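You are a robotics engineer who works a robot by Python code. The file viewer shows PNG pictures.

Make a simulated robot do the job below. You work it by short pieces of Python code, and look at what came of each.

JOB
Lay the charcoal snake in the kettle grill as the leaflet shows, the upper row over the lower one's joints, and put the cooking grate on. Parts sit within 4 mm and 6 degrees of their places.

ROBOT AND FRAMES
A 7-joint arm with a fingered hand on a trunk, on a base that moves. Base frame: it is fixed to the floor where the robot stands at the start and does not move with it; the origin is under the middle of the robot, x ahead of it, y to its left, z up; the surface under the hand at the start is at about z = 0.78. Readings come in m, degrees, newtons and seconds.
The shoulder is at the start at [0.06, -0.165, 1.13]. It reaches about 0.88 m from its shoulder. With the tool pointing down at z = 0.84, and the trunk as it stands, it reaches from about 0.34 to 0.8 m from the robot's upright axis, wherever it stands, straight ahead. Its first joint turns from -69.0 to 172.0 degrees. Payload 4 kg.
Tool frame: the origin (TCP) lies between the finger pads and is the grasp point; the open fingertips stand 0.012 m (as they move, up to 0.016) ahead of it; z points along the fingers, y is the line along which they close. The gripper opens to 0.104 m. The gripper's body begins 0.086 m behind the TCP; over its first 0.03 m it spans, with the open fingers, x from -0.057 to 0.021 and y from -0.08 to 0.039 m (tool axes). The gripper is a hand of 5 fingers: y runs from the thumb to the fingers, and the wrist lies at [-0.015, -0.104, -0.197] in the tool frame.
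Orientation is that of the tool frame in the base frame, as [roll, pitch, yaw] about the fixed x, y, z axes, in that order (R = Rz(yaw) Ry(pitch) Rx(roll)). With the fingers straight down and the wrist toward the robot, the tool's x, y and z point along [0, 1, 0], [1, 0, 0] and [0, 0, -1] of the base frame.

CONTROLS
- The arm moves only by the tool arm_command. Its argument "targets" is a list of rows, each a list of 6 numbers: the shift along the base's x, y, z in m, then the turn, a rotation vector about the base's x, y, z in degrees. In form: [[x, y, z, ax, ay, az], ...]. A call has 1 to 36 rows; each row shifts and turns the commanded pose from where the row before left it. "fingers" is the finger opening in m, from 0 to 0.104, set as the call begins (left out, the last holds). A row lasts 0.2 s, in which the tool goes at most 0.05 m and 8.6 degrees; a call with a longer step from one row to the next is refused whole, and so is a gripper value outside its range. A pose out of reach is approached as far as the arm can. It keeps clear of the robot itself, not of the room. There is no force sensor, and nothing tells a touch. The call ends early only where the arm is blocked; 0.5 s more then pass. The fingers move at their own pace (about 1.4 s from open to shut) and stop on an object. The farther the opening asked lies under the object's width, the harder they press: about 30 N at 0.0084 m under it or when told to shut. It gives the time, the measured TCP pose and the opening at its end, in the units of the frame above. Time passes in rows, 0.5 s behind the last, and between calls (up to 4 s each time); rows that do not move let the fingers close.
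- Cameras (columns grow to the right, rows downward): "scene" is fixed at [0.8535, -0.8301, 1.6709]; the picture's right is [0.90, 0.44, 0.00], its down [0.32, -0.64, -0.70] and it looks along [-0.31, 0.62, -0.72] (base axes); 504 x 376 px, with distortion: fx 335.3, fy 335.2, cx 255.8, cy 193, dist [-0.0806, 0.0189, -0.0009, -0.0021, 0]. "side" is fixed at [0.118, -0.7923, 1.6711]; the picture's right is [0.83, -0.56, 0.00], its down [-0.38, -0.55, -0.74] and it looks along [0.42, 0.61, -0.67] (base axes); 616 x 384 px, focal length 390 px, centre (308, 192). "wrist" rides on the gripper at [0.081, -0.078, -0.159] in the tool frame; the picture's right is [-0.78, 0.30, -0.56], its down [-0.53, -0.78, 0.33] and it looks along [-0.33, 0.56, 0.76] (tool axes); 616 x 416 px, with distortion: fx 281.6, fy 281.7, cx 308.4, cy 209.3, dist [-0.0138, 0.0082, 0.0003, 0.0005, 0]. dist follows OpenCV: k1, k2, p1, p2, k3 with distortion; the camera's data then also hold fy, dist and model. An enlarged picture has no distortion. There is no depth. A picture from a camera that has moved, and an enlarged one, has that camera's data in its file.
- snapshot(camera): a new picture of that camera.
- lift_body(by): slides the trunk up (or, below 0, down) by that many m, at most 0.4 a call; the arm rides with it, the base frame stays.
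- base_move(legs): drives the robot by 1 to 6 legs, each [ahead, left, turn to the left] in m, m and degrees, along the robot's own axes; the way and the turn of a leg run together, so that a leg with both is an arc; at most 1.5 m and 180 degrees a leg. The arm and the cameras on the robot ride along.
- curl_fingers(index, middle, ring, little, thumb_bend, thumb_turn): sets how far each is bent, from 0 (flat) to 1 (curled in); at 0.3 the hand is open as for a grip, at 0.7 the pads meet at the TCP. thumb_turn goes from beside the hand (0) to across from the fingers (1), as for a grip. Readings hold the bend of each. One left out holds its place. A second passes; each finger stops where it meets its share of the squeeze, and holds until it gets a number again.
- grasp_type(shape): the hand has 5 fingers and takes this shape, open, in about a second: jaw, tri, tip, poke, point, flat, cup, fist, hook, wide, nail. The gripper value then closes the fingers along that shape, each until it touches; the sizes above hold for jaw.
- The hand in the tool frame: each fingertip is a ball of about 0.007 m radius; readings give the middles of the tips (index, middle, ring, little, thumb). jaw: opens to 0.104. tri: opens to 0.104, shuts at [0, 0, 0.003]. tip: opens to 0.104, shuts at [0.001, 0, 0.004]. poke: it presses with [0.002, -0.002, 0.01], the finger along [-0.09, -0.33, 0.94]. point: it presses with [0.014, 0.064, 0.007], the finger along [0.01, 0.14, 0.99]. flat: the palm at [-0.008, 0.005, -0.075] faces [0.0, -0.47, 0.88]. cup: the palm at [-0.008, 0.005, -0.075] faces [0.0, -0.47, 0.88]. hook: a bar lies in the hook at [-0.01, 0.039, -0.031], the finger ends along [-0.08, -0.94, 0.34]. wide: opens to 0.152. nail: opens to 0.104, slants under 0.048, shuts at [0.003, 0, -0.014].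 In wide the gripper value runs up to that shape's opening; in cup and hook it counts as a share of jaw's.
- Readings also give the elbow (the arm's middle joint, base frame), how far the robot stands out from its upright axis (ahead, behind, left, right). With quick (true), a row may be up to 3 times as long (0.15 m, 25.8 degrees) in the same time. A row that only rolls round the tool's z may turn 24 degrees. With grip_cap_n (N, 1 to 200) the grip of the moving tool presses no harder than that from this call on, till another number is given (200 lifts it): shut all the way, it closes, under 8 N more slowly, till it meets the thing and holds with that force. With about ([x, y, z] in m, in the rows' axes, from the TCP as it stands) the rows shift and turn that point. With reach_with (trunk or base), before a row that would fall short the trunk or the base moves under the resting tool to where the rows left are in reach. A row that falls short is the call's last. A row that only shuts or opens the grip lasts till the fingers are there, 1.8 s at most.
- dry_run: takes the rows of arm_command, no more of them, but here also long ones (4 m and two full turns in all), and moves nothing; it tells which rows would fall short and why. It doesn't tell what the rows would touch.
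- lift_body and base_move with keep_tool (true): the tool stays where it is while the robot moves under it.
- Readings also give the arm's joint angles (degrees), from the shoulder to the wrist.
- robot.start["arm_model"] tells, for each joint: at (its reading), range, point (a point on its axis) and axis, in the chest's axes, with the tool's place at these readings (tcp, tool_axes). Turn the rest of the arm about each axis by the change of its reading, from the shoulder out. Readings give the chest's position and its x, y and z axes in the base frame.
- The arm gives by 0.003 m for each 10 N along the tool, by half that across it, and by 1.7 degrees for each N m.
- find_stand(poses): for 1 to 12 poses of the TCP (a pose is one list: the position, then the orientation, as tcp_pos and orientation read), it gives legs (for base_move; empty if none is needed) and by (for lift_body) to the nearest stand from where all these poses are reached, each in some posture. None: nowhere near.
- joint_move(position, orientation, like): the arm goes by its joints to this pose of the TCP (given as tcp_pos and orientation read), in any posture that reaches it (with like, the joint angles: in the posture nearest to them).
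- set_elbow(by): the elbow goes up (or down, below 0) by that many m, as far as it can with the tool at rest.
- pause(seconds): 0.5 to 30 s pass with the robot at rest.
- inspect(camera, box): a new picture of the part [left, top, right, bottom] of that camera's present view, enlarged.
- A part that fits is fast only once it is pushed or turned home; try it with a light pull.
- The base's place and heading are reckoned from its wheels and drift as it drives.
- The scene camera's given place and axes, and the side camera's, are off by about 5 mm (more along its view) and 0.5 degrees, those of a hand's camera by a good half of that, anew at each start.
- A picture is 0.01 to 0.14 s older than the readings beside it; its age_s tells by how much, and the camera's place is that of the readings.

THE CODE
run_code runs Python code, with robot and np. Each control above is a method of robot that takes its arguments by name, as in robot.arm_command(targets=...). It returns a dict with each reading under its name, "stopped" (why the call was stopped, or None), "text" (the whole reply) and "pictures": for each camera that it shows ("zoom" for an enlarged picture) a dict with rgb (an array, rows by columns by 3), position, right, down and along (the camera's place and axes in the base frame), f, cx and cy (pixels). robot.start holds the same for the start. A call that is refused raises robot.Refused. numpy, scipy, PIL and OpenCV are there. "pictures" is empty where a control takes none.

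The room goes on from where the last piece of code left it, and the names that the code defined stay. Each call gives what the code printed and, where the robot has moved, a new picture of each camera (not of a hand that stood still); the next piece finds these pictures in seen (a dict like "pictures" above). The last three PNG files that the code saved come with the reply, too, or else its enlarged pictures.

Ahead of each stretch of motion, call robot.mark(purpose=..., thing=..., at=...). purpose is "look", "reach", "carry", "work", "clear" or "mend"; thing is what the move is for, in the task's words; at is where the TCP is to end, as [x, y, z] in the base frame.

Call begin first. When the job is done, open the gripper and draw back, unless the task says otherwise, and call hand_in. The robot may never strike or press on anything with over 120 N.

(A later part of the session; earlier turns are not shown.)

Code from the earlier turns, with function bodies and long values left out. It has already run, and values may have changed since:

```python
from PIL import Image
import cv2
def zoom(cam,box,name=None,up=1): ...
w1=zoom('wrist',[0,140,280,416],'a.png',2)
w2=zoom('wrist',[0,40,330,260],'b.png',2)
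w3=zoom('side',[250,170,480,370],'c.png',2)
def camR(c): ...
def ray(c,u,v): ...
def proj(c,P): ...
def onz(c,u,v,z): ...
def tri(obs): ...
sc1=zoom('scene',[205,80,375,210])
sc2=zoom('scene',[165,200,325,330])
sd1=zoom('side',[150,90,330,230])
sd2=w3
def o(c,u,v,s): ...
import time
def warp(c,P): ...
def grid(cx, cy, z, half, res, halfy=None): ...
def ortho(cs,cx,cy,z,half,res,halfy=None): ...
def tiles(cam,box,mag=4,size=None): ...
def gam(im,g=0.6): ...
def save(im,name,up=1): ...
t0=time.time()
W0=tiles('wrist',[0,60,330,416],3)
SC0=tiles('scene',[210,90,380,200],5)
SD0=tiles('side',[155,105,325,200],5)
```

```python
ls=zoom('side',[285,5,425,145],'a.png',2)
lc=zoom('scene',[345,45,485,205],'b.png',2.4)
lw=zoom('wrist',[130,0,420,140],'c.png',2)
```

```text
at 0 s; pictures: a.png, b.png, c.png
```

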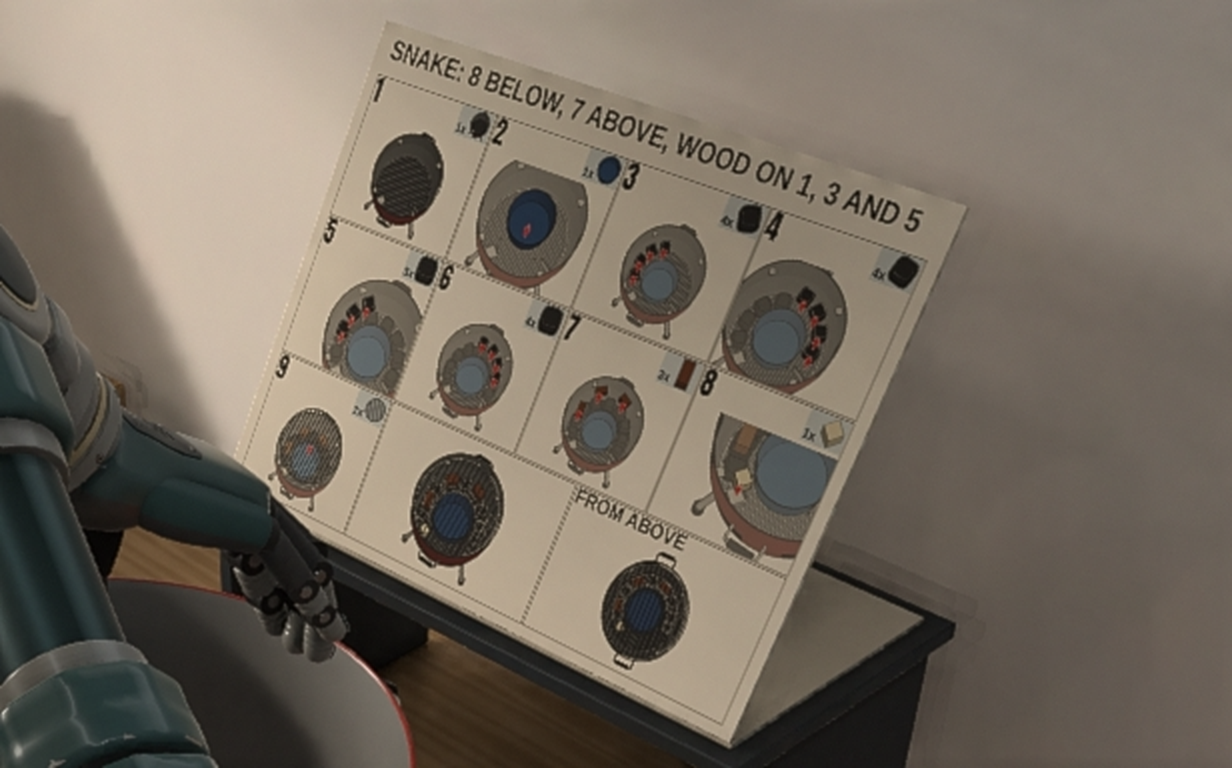

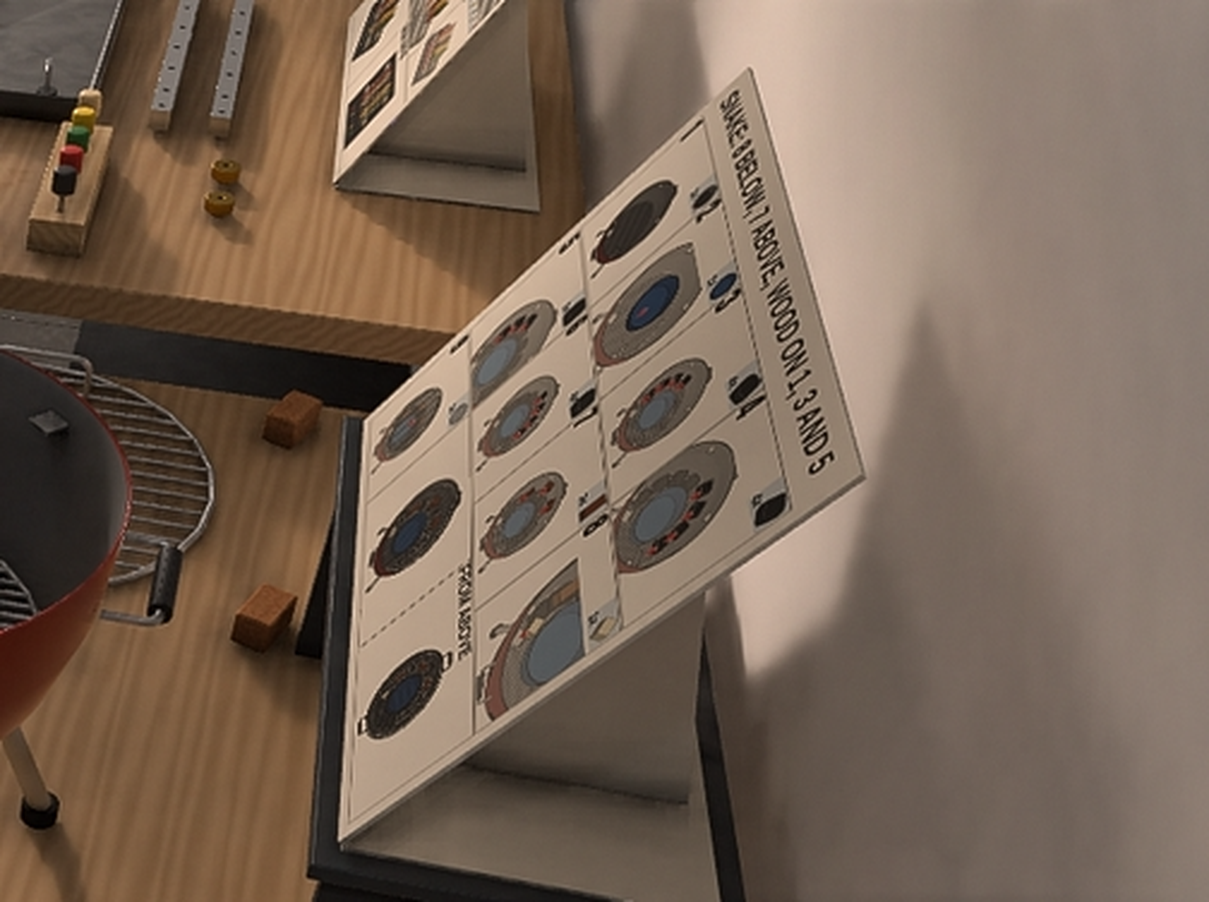

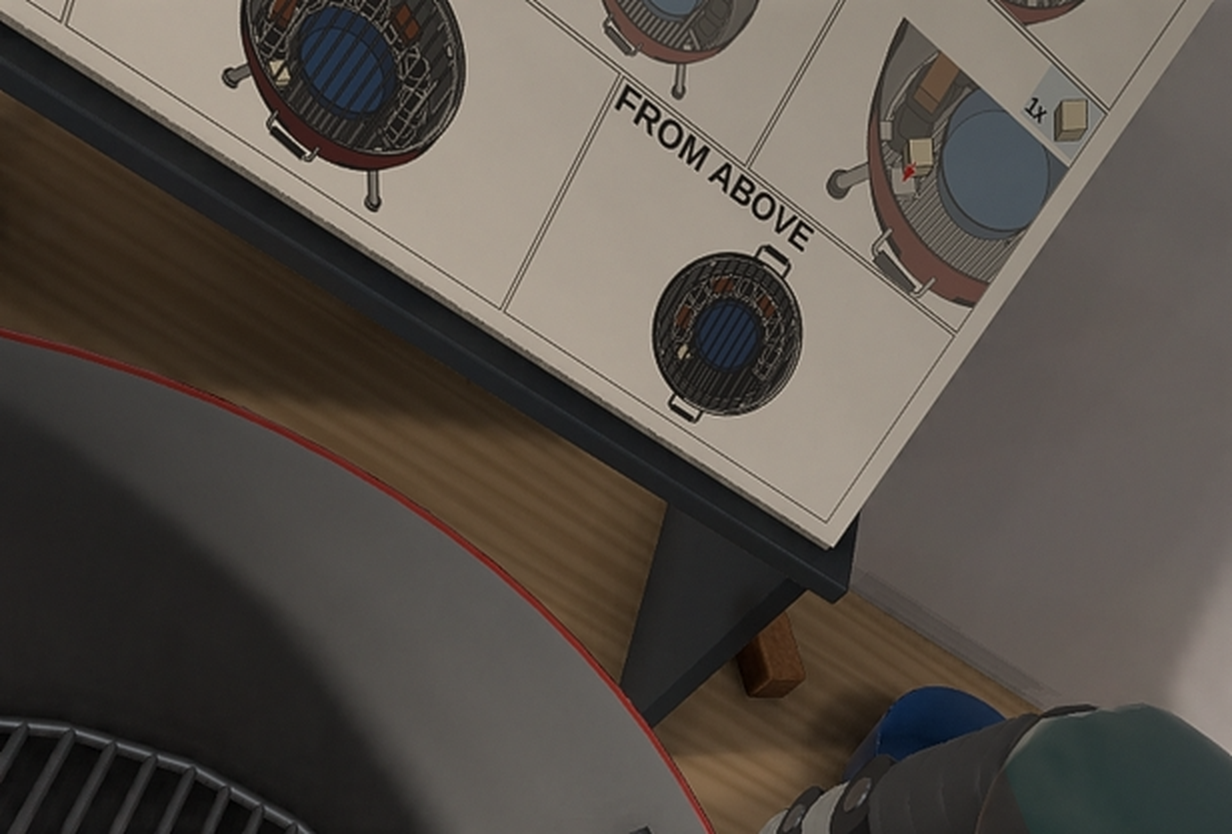

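```python
TL=tri([o(ls,386,20,2),o(lc,747,68,2.4)]);TR=tri([o(ls,967,208,2),o(lc,863,478,2.4)]);BR=tri([o(ls,730,745,2),o(lc,338,840,2.4),o(lw,833,546,2)])
p4=tri([o(ls,522,622,2),o(lc,360,646,2.4),o(lw,503,310,2)])
print(TL,TR,BR,p4)
eu=(TR[0]-TL[0]);eu[2]=0;eu/=np.linalg.norm(eu); ev=BR[0]-TR[0]; ev-=eu*(ev@eu); ev/=np.linalg.norm(ev)
print(eu,ev,np.linalg.norm(TR[0]-TL[0]),np.linalg.norm(BR[0]-TR[0]))
def leaf(cs,u0,v0,u1,v1,res,org=None,eu_=None,ev_=None):
    org=BR[0] if org is None else org; a=eu if eu_ is None else eu_; b=ev if ev_ is None else ev_
    U=np.arange(u0,u1,res)+res/2;V=np.arange(v0,v1,res)+res/2
    P=org+U[None,:,None]*a+V[:,None,None]*b
    out=np.zeros(P.shape,np.uint8)
    for c in sorted(cs,key=lambda c:c['f']):
        im,m=warp(c,P); out[m]=im[m]
    return out
LW=[lw,zoom('wrist',[250,43,352,112]),zoom('wrist',[315,0,400,75]),zoom('wrist',[165,0,267,69])]
save(gam(leaf(LW,-0.33,-0.23,0.01,0.01,0.00025),0.7),'a.png')
LS=tiles('side',[285,5,425,145],6)
save(gam(leaf(LS,-0.43,-0.36,0.01,0.01,0.0003),0.7),'b.png')
```

```text
(array([0.9171, 0.3435, 1.2453]), [0.0029, 0.0029]) (array([ 0.9963, -0.0648,  1.2438]), [0.002, 0.002]) (array([ 0.8479, -0.0921,  0.983 ]), [0.0033, 0.0012, 0.0044]) (array([0.8225, 0.0648, 0.9905]), [0.0043, 0.0013, 0.0052])
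[ 0.1904 -0.9817  0.    ] [-0.4916 -0.0954 -0.8656] 0.41588788518503117 0.30130245890217544
at 0 s; pictures: a.png, b.png
```

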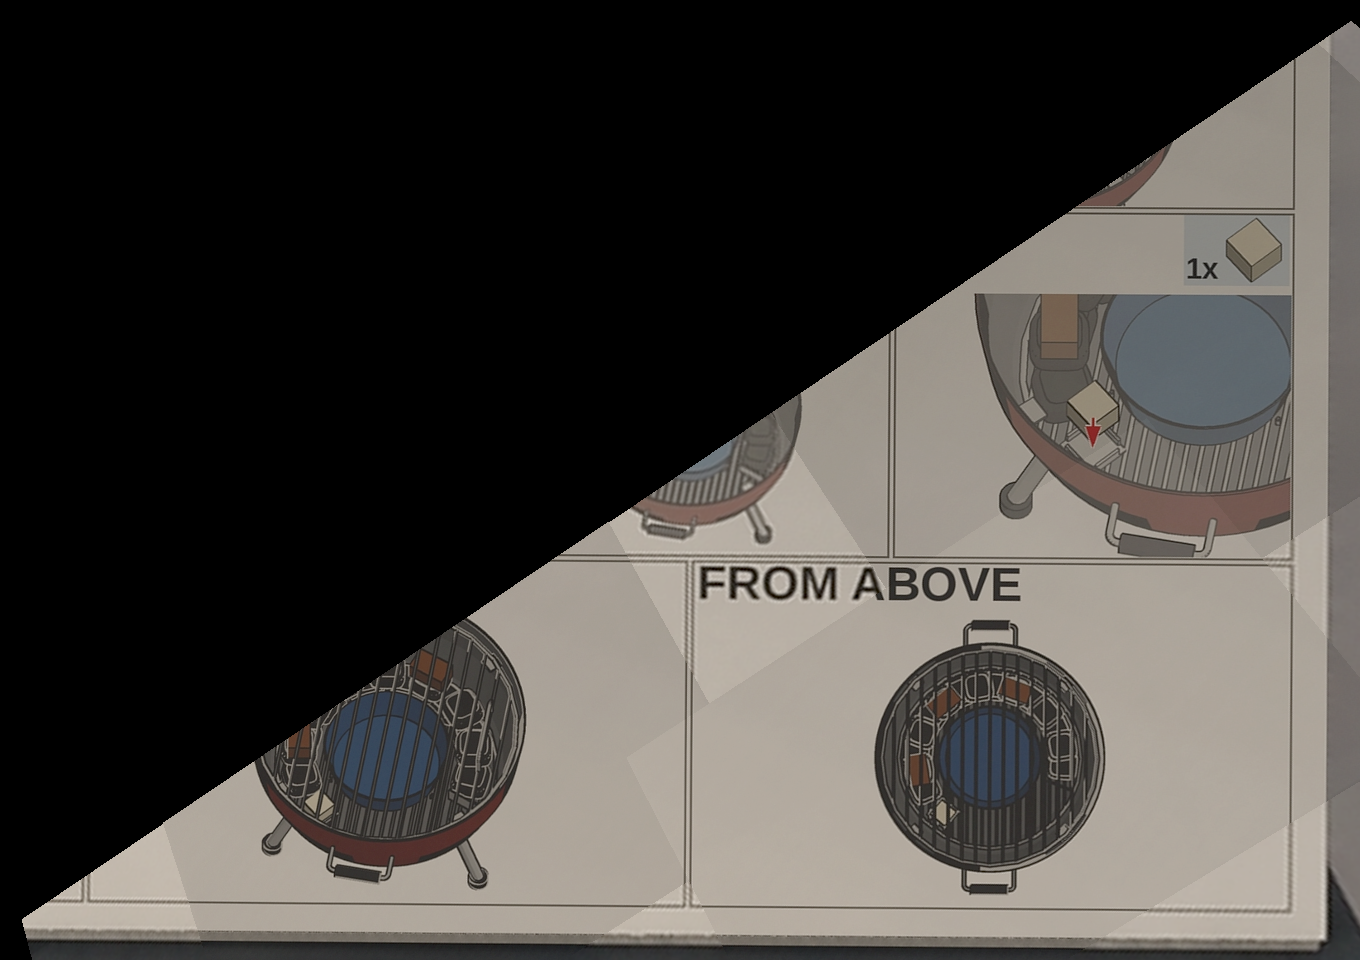

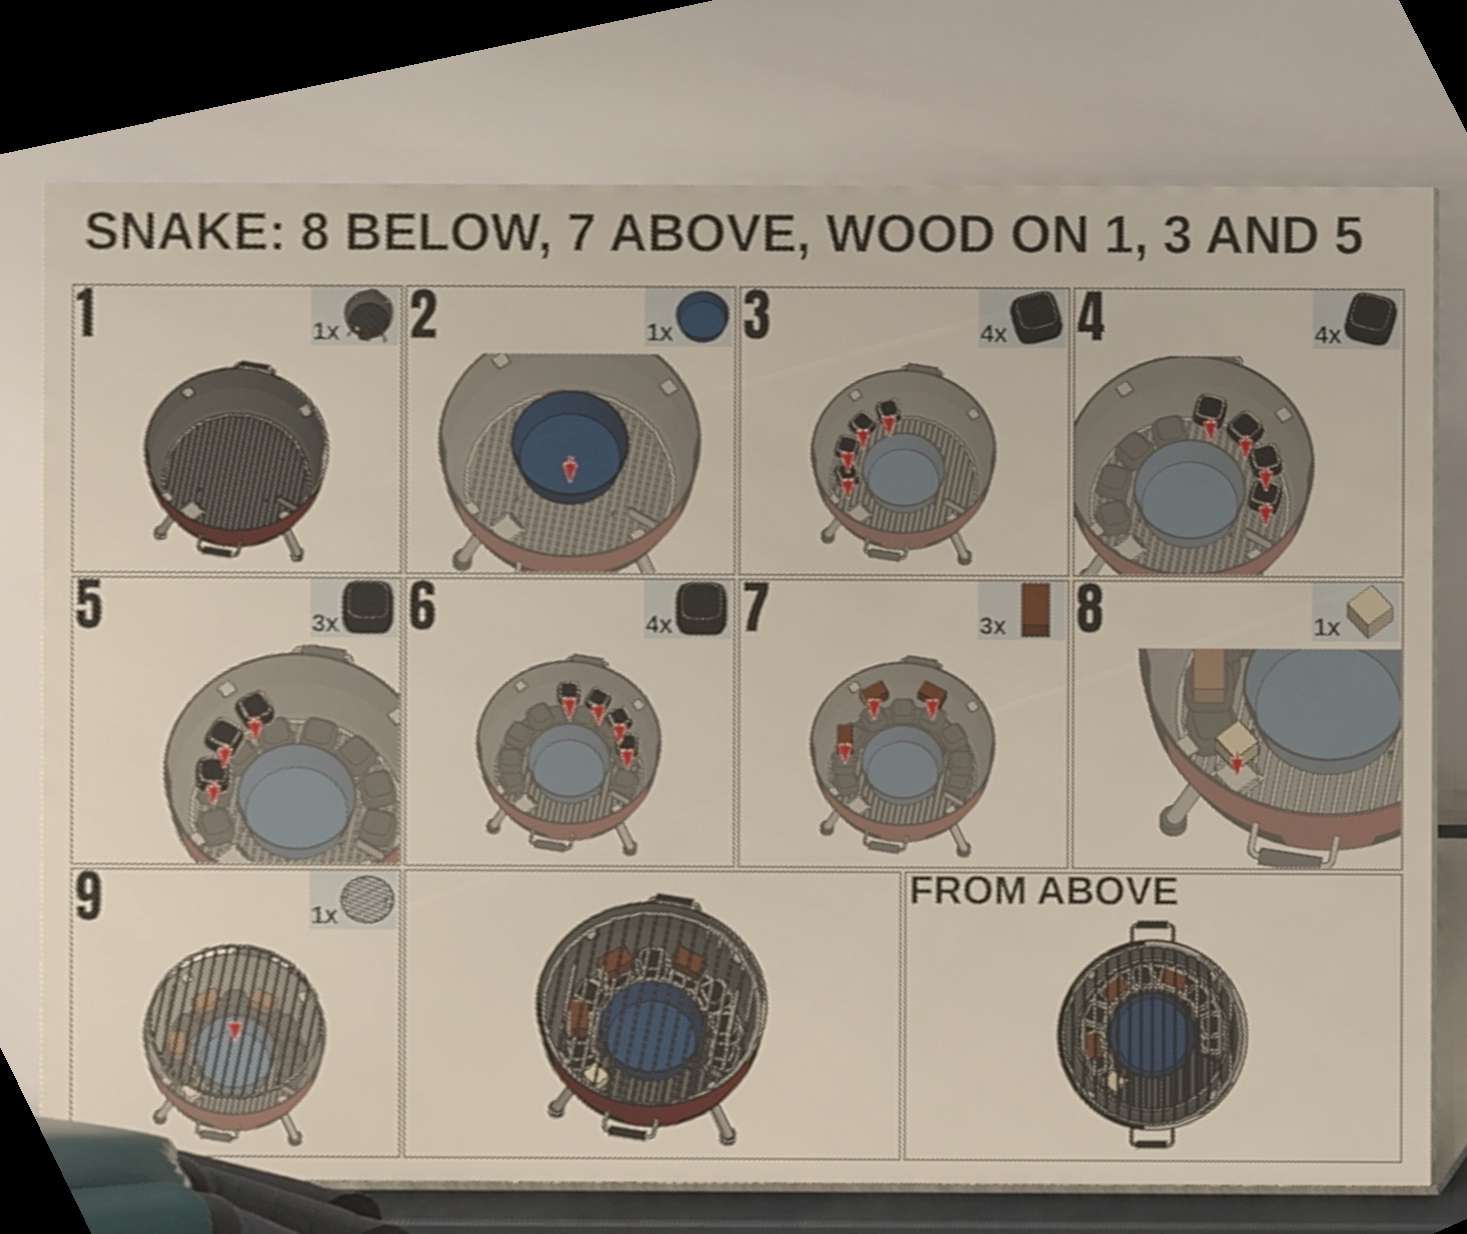

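```python
za=zoom('wrist',[276,54,328,102]); print(za['f'])
zb=zoom('wrist',[262,50,342,104]); print(zb['f'])
u0,v0=-0.33+990*0.00025,-0.23+757*0.00025
imA=leaf([za],u0-0.036,v0-0.036,u0+0.036,v0+0.036,0.00006)
save(gam(imA,0.6),'a.png')
imB=leaf([zb],u0-0.036,v0-0.036,u0+0.036,v0+0.036,0.00006)
save(gam(imB,0.6),'b.png')
```

```text
2425.0
2154.3
at 0 s; pictures: a.png, b.png
```

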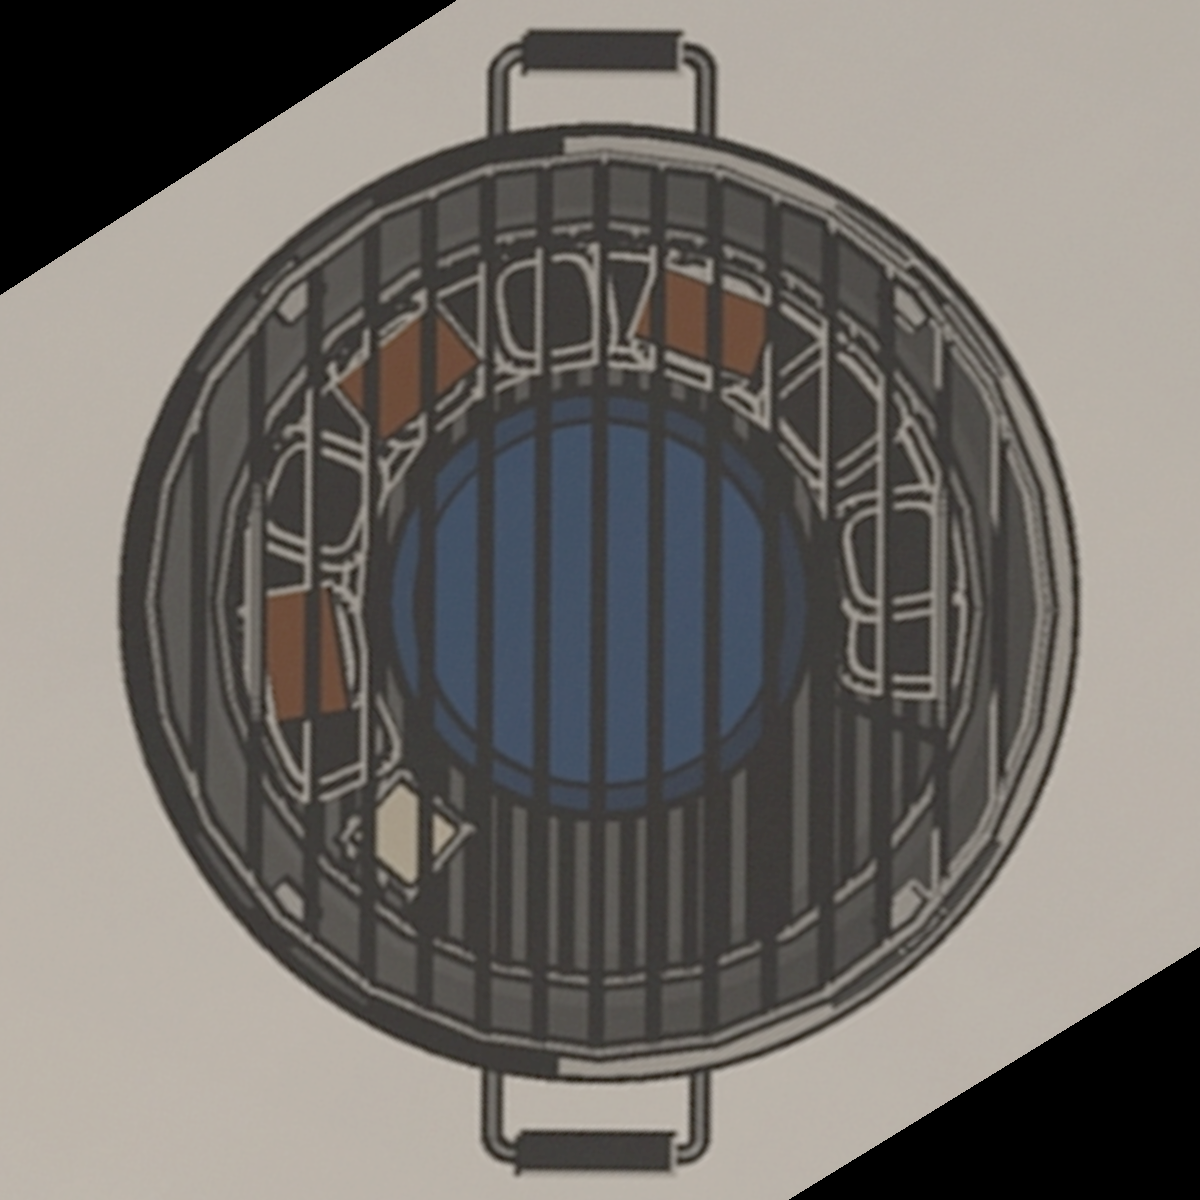

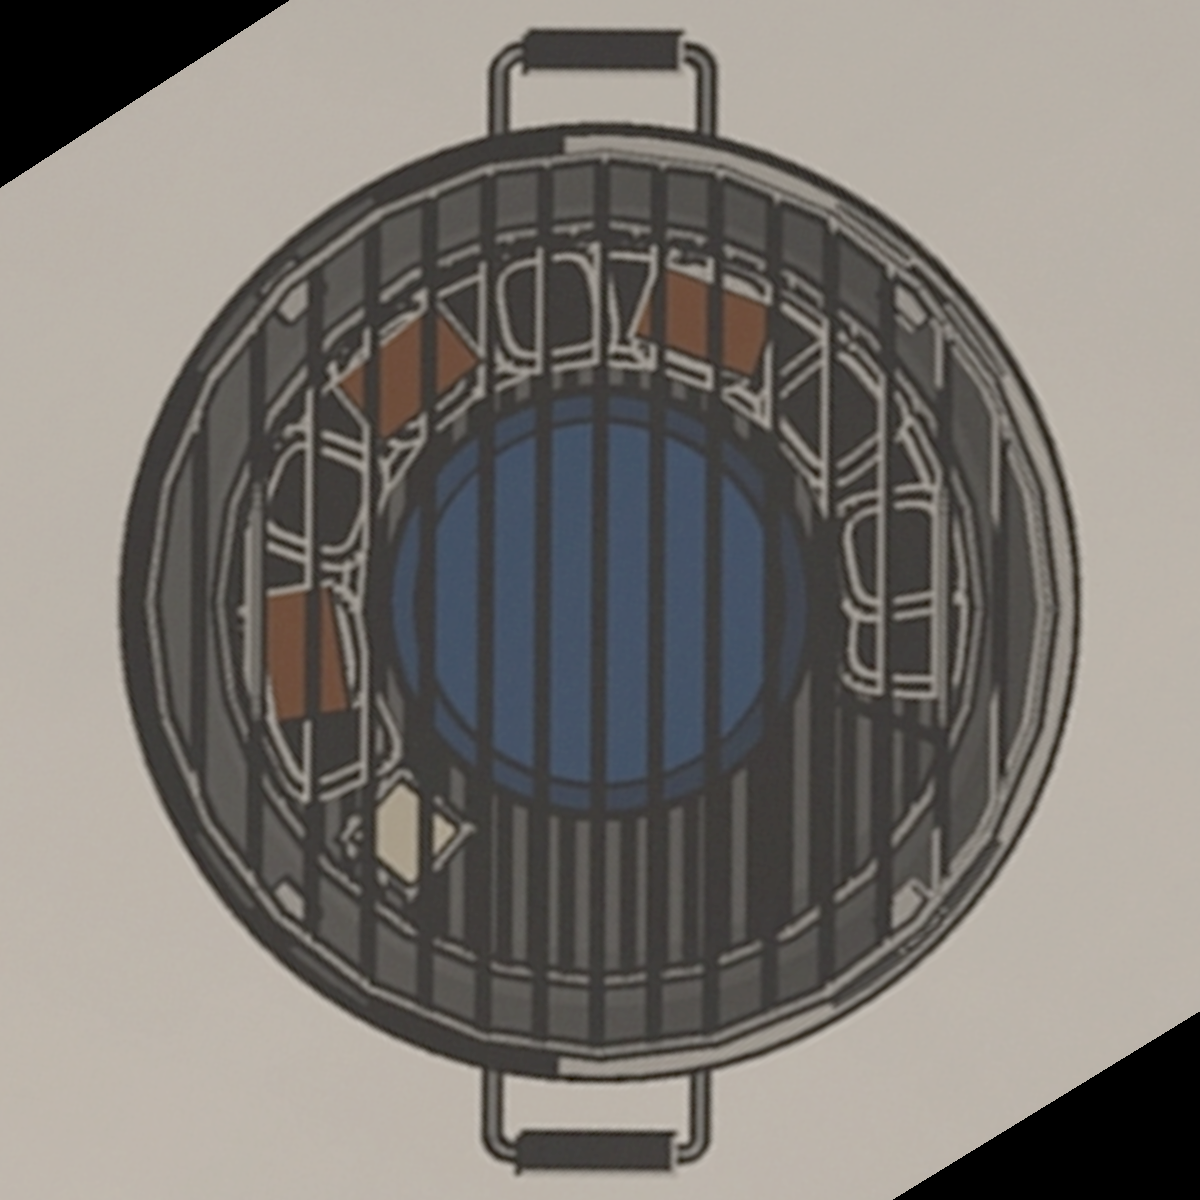

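```python
SCT=tiles('scene',[130,70,440,376],2.5); SDT=tiles('side',[90,70,510,384],2.5)
def drawgrid(im,cx,cy,half,res,halfy=None,step=0.1):
    halfy=halfy or half; im=im.copy()
    for x in np.arange(np.ceil((cx-half)/step)*step,cx+half,step):
        r=int((cx+half-x)/res); cv2.line(im,(0,r),(im.shape[1],r),(0,255,255),1); cv2.putText(im,'%.2f'%x,(2,r-2),0,0.45,(0,255,255),1)
    for y in np.arange(np.ceil((cy-halfy)/step)*step,cy+halfy,step):
        c=int((cy+halfy-y)/res); cv2.line(im,(c,0),(c,im.shape[0]),(0,255,255),1); cv2.putText(im,'%.2f'%y,(c+2,12),0,0.45,(0,255,255),1)
    return im
save(drawgrid(gam(ortho(SCT,0.6,0.0,0.78,0.5,0.001,0.7),.8),0.6,0,0.5,0.001,0.7),'a.png')
save(drawgrid(gam(ortho(SDT,0.6,0.0,0.78,0.5,0.001,0.7),.8),0.6,0,0.5,0.001,0.7),'b.png')
```

```text
at 0 s; pictures: a.png, b.png
```

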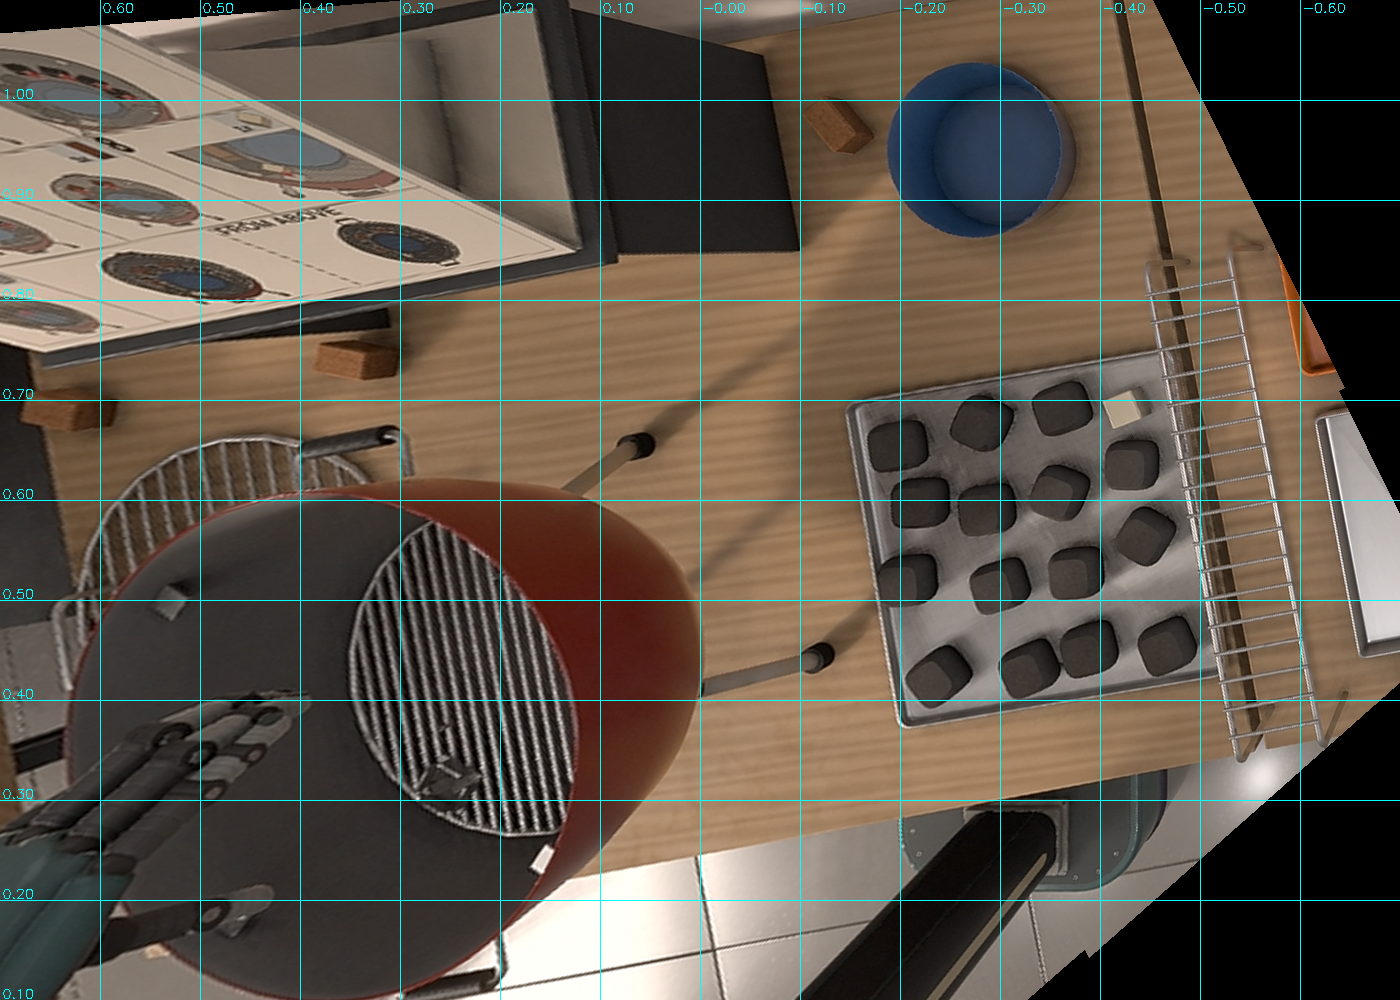

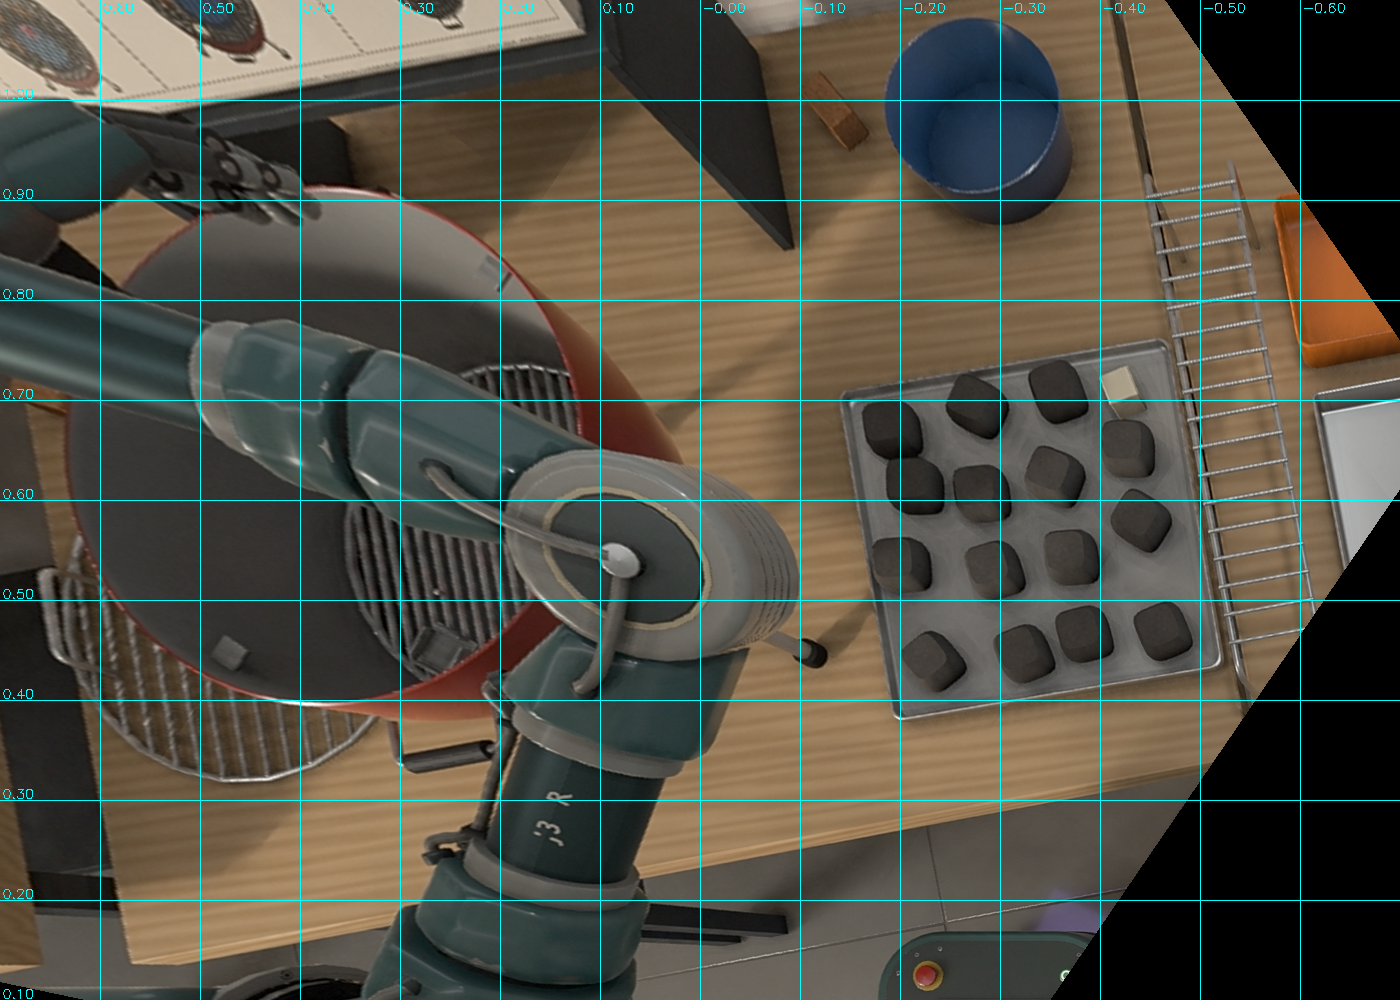

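```python
_=zoom('scene',[80,0,330,290],'a.png',2.4)
hs=zoom('scene',[232,55,316,130],'b.png',2.4)
pn=zoom('scene',[325,245,420,335],'c.png',2.4)
```

```text
at 0 s; pictures: a.png, b.png, c.png
```

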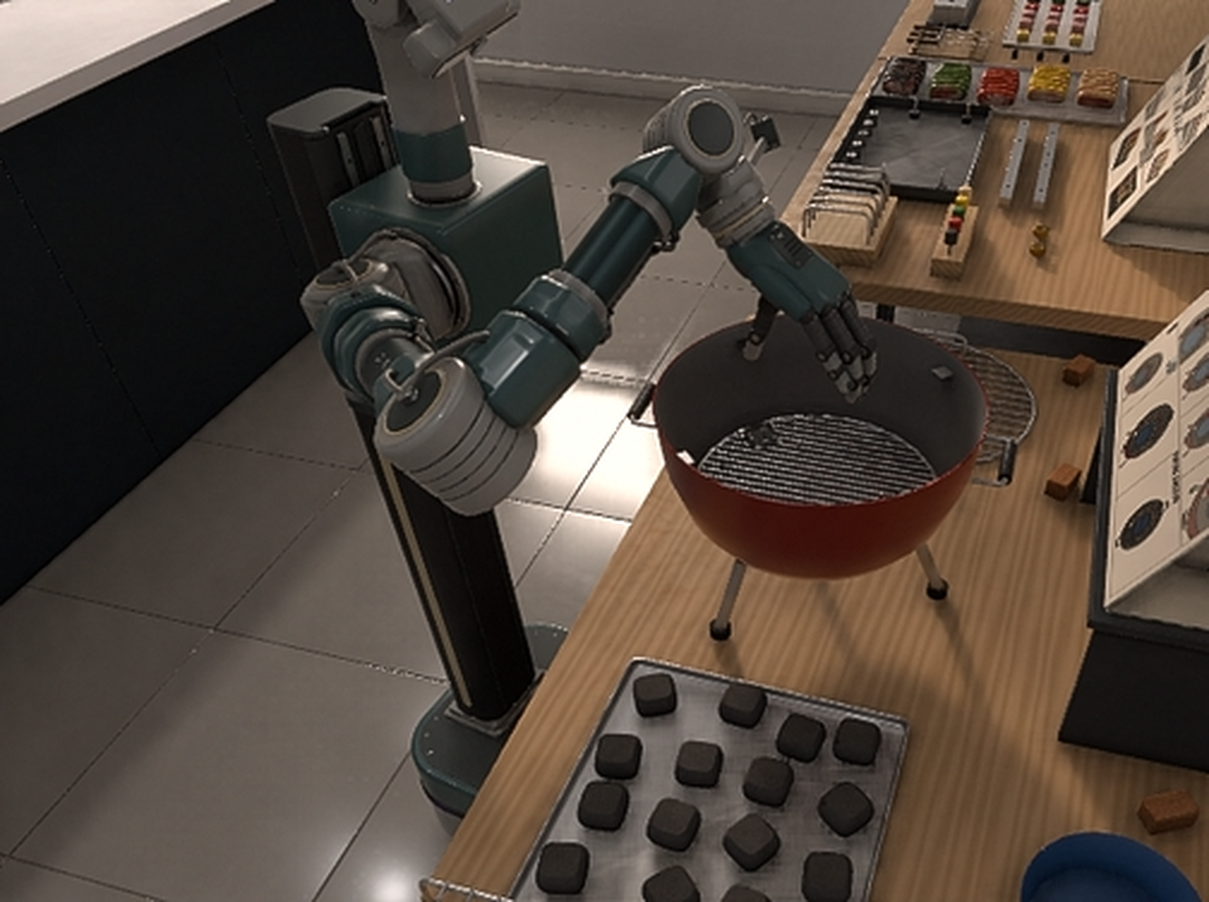

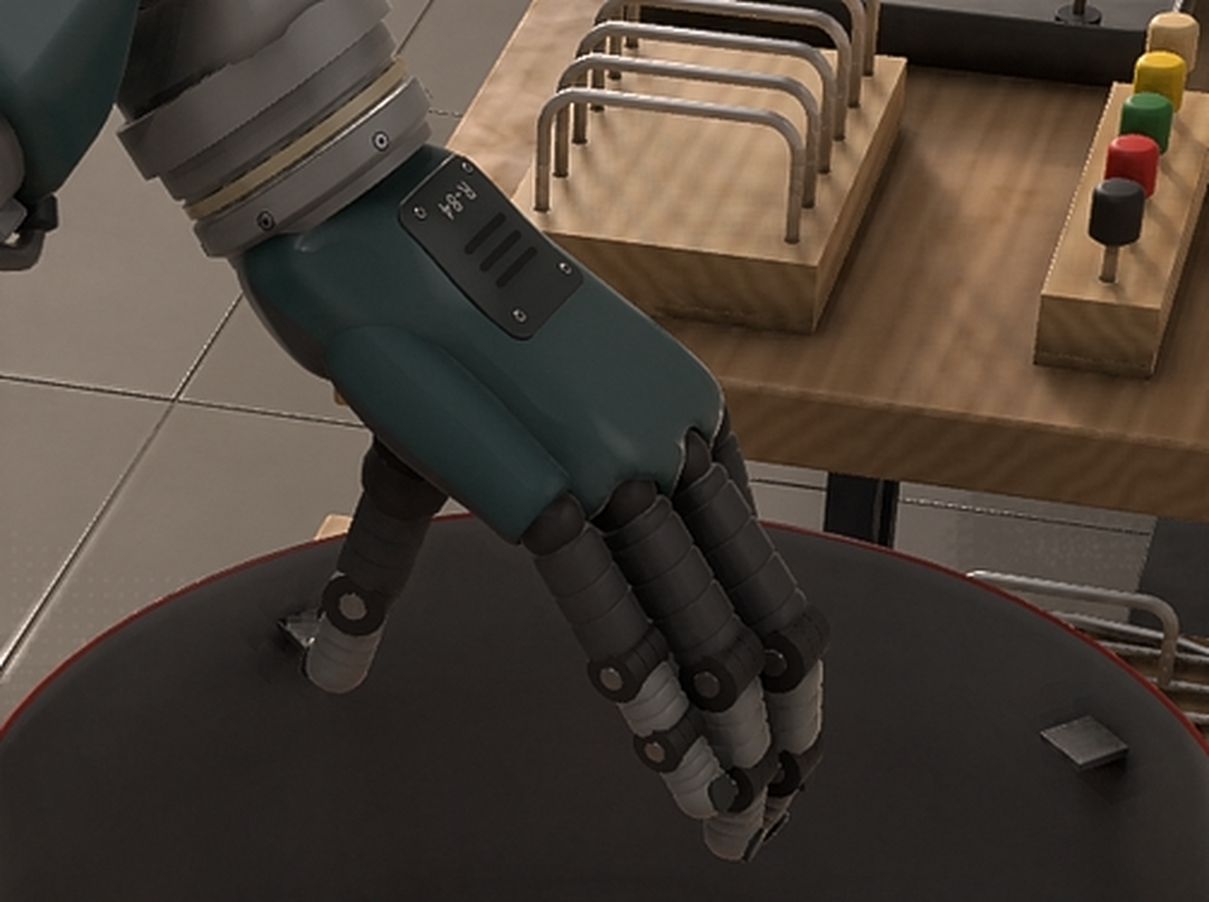

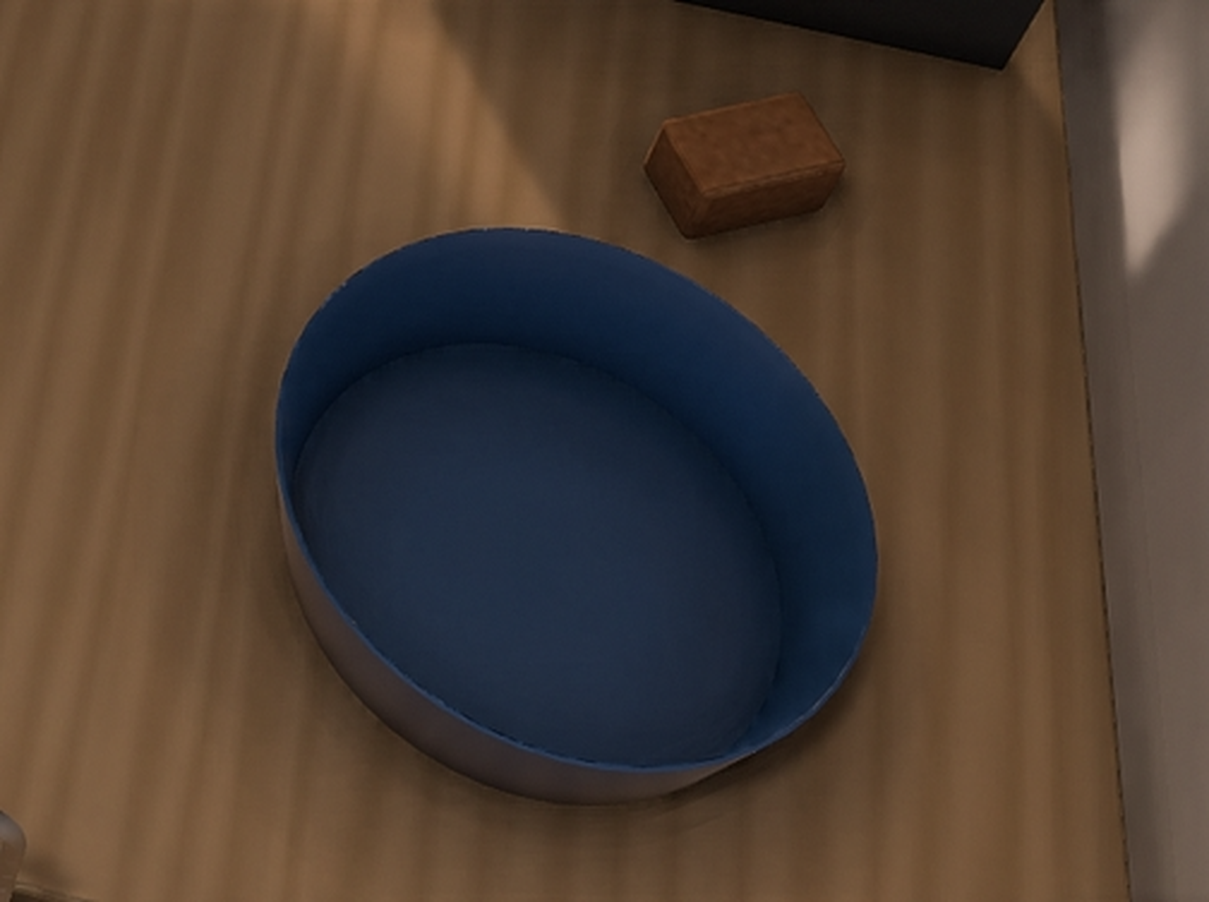

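```python
b1=zoom('scene',[205,255,289,318],'a.png',2.4)
b2=zoom('side',[310,280,412,352],'b.png',2)
b3=zoom('wrist',[290,335,392,404],'c.png',2)
```

```text
at 0 s; pictures: a.png, b.png, c.png
```

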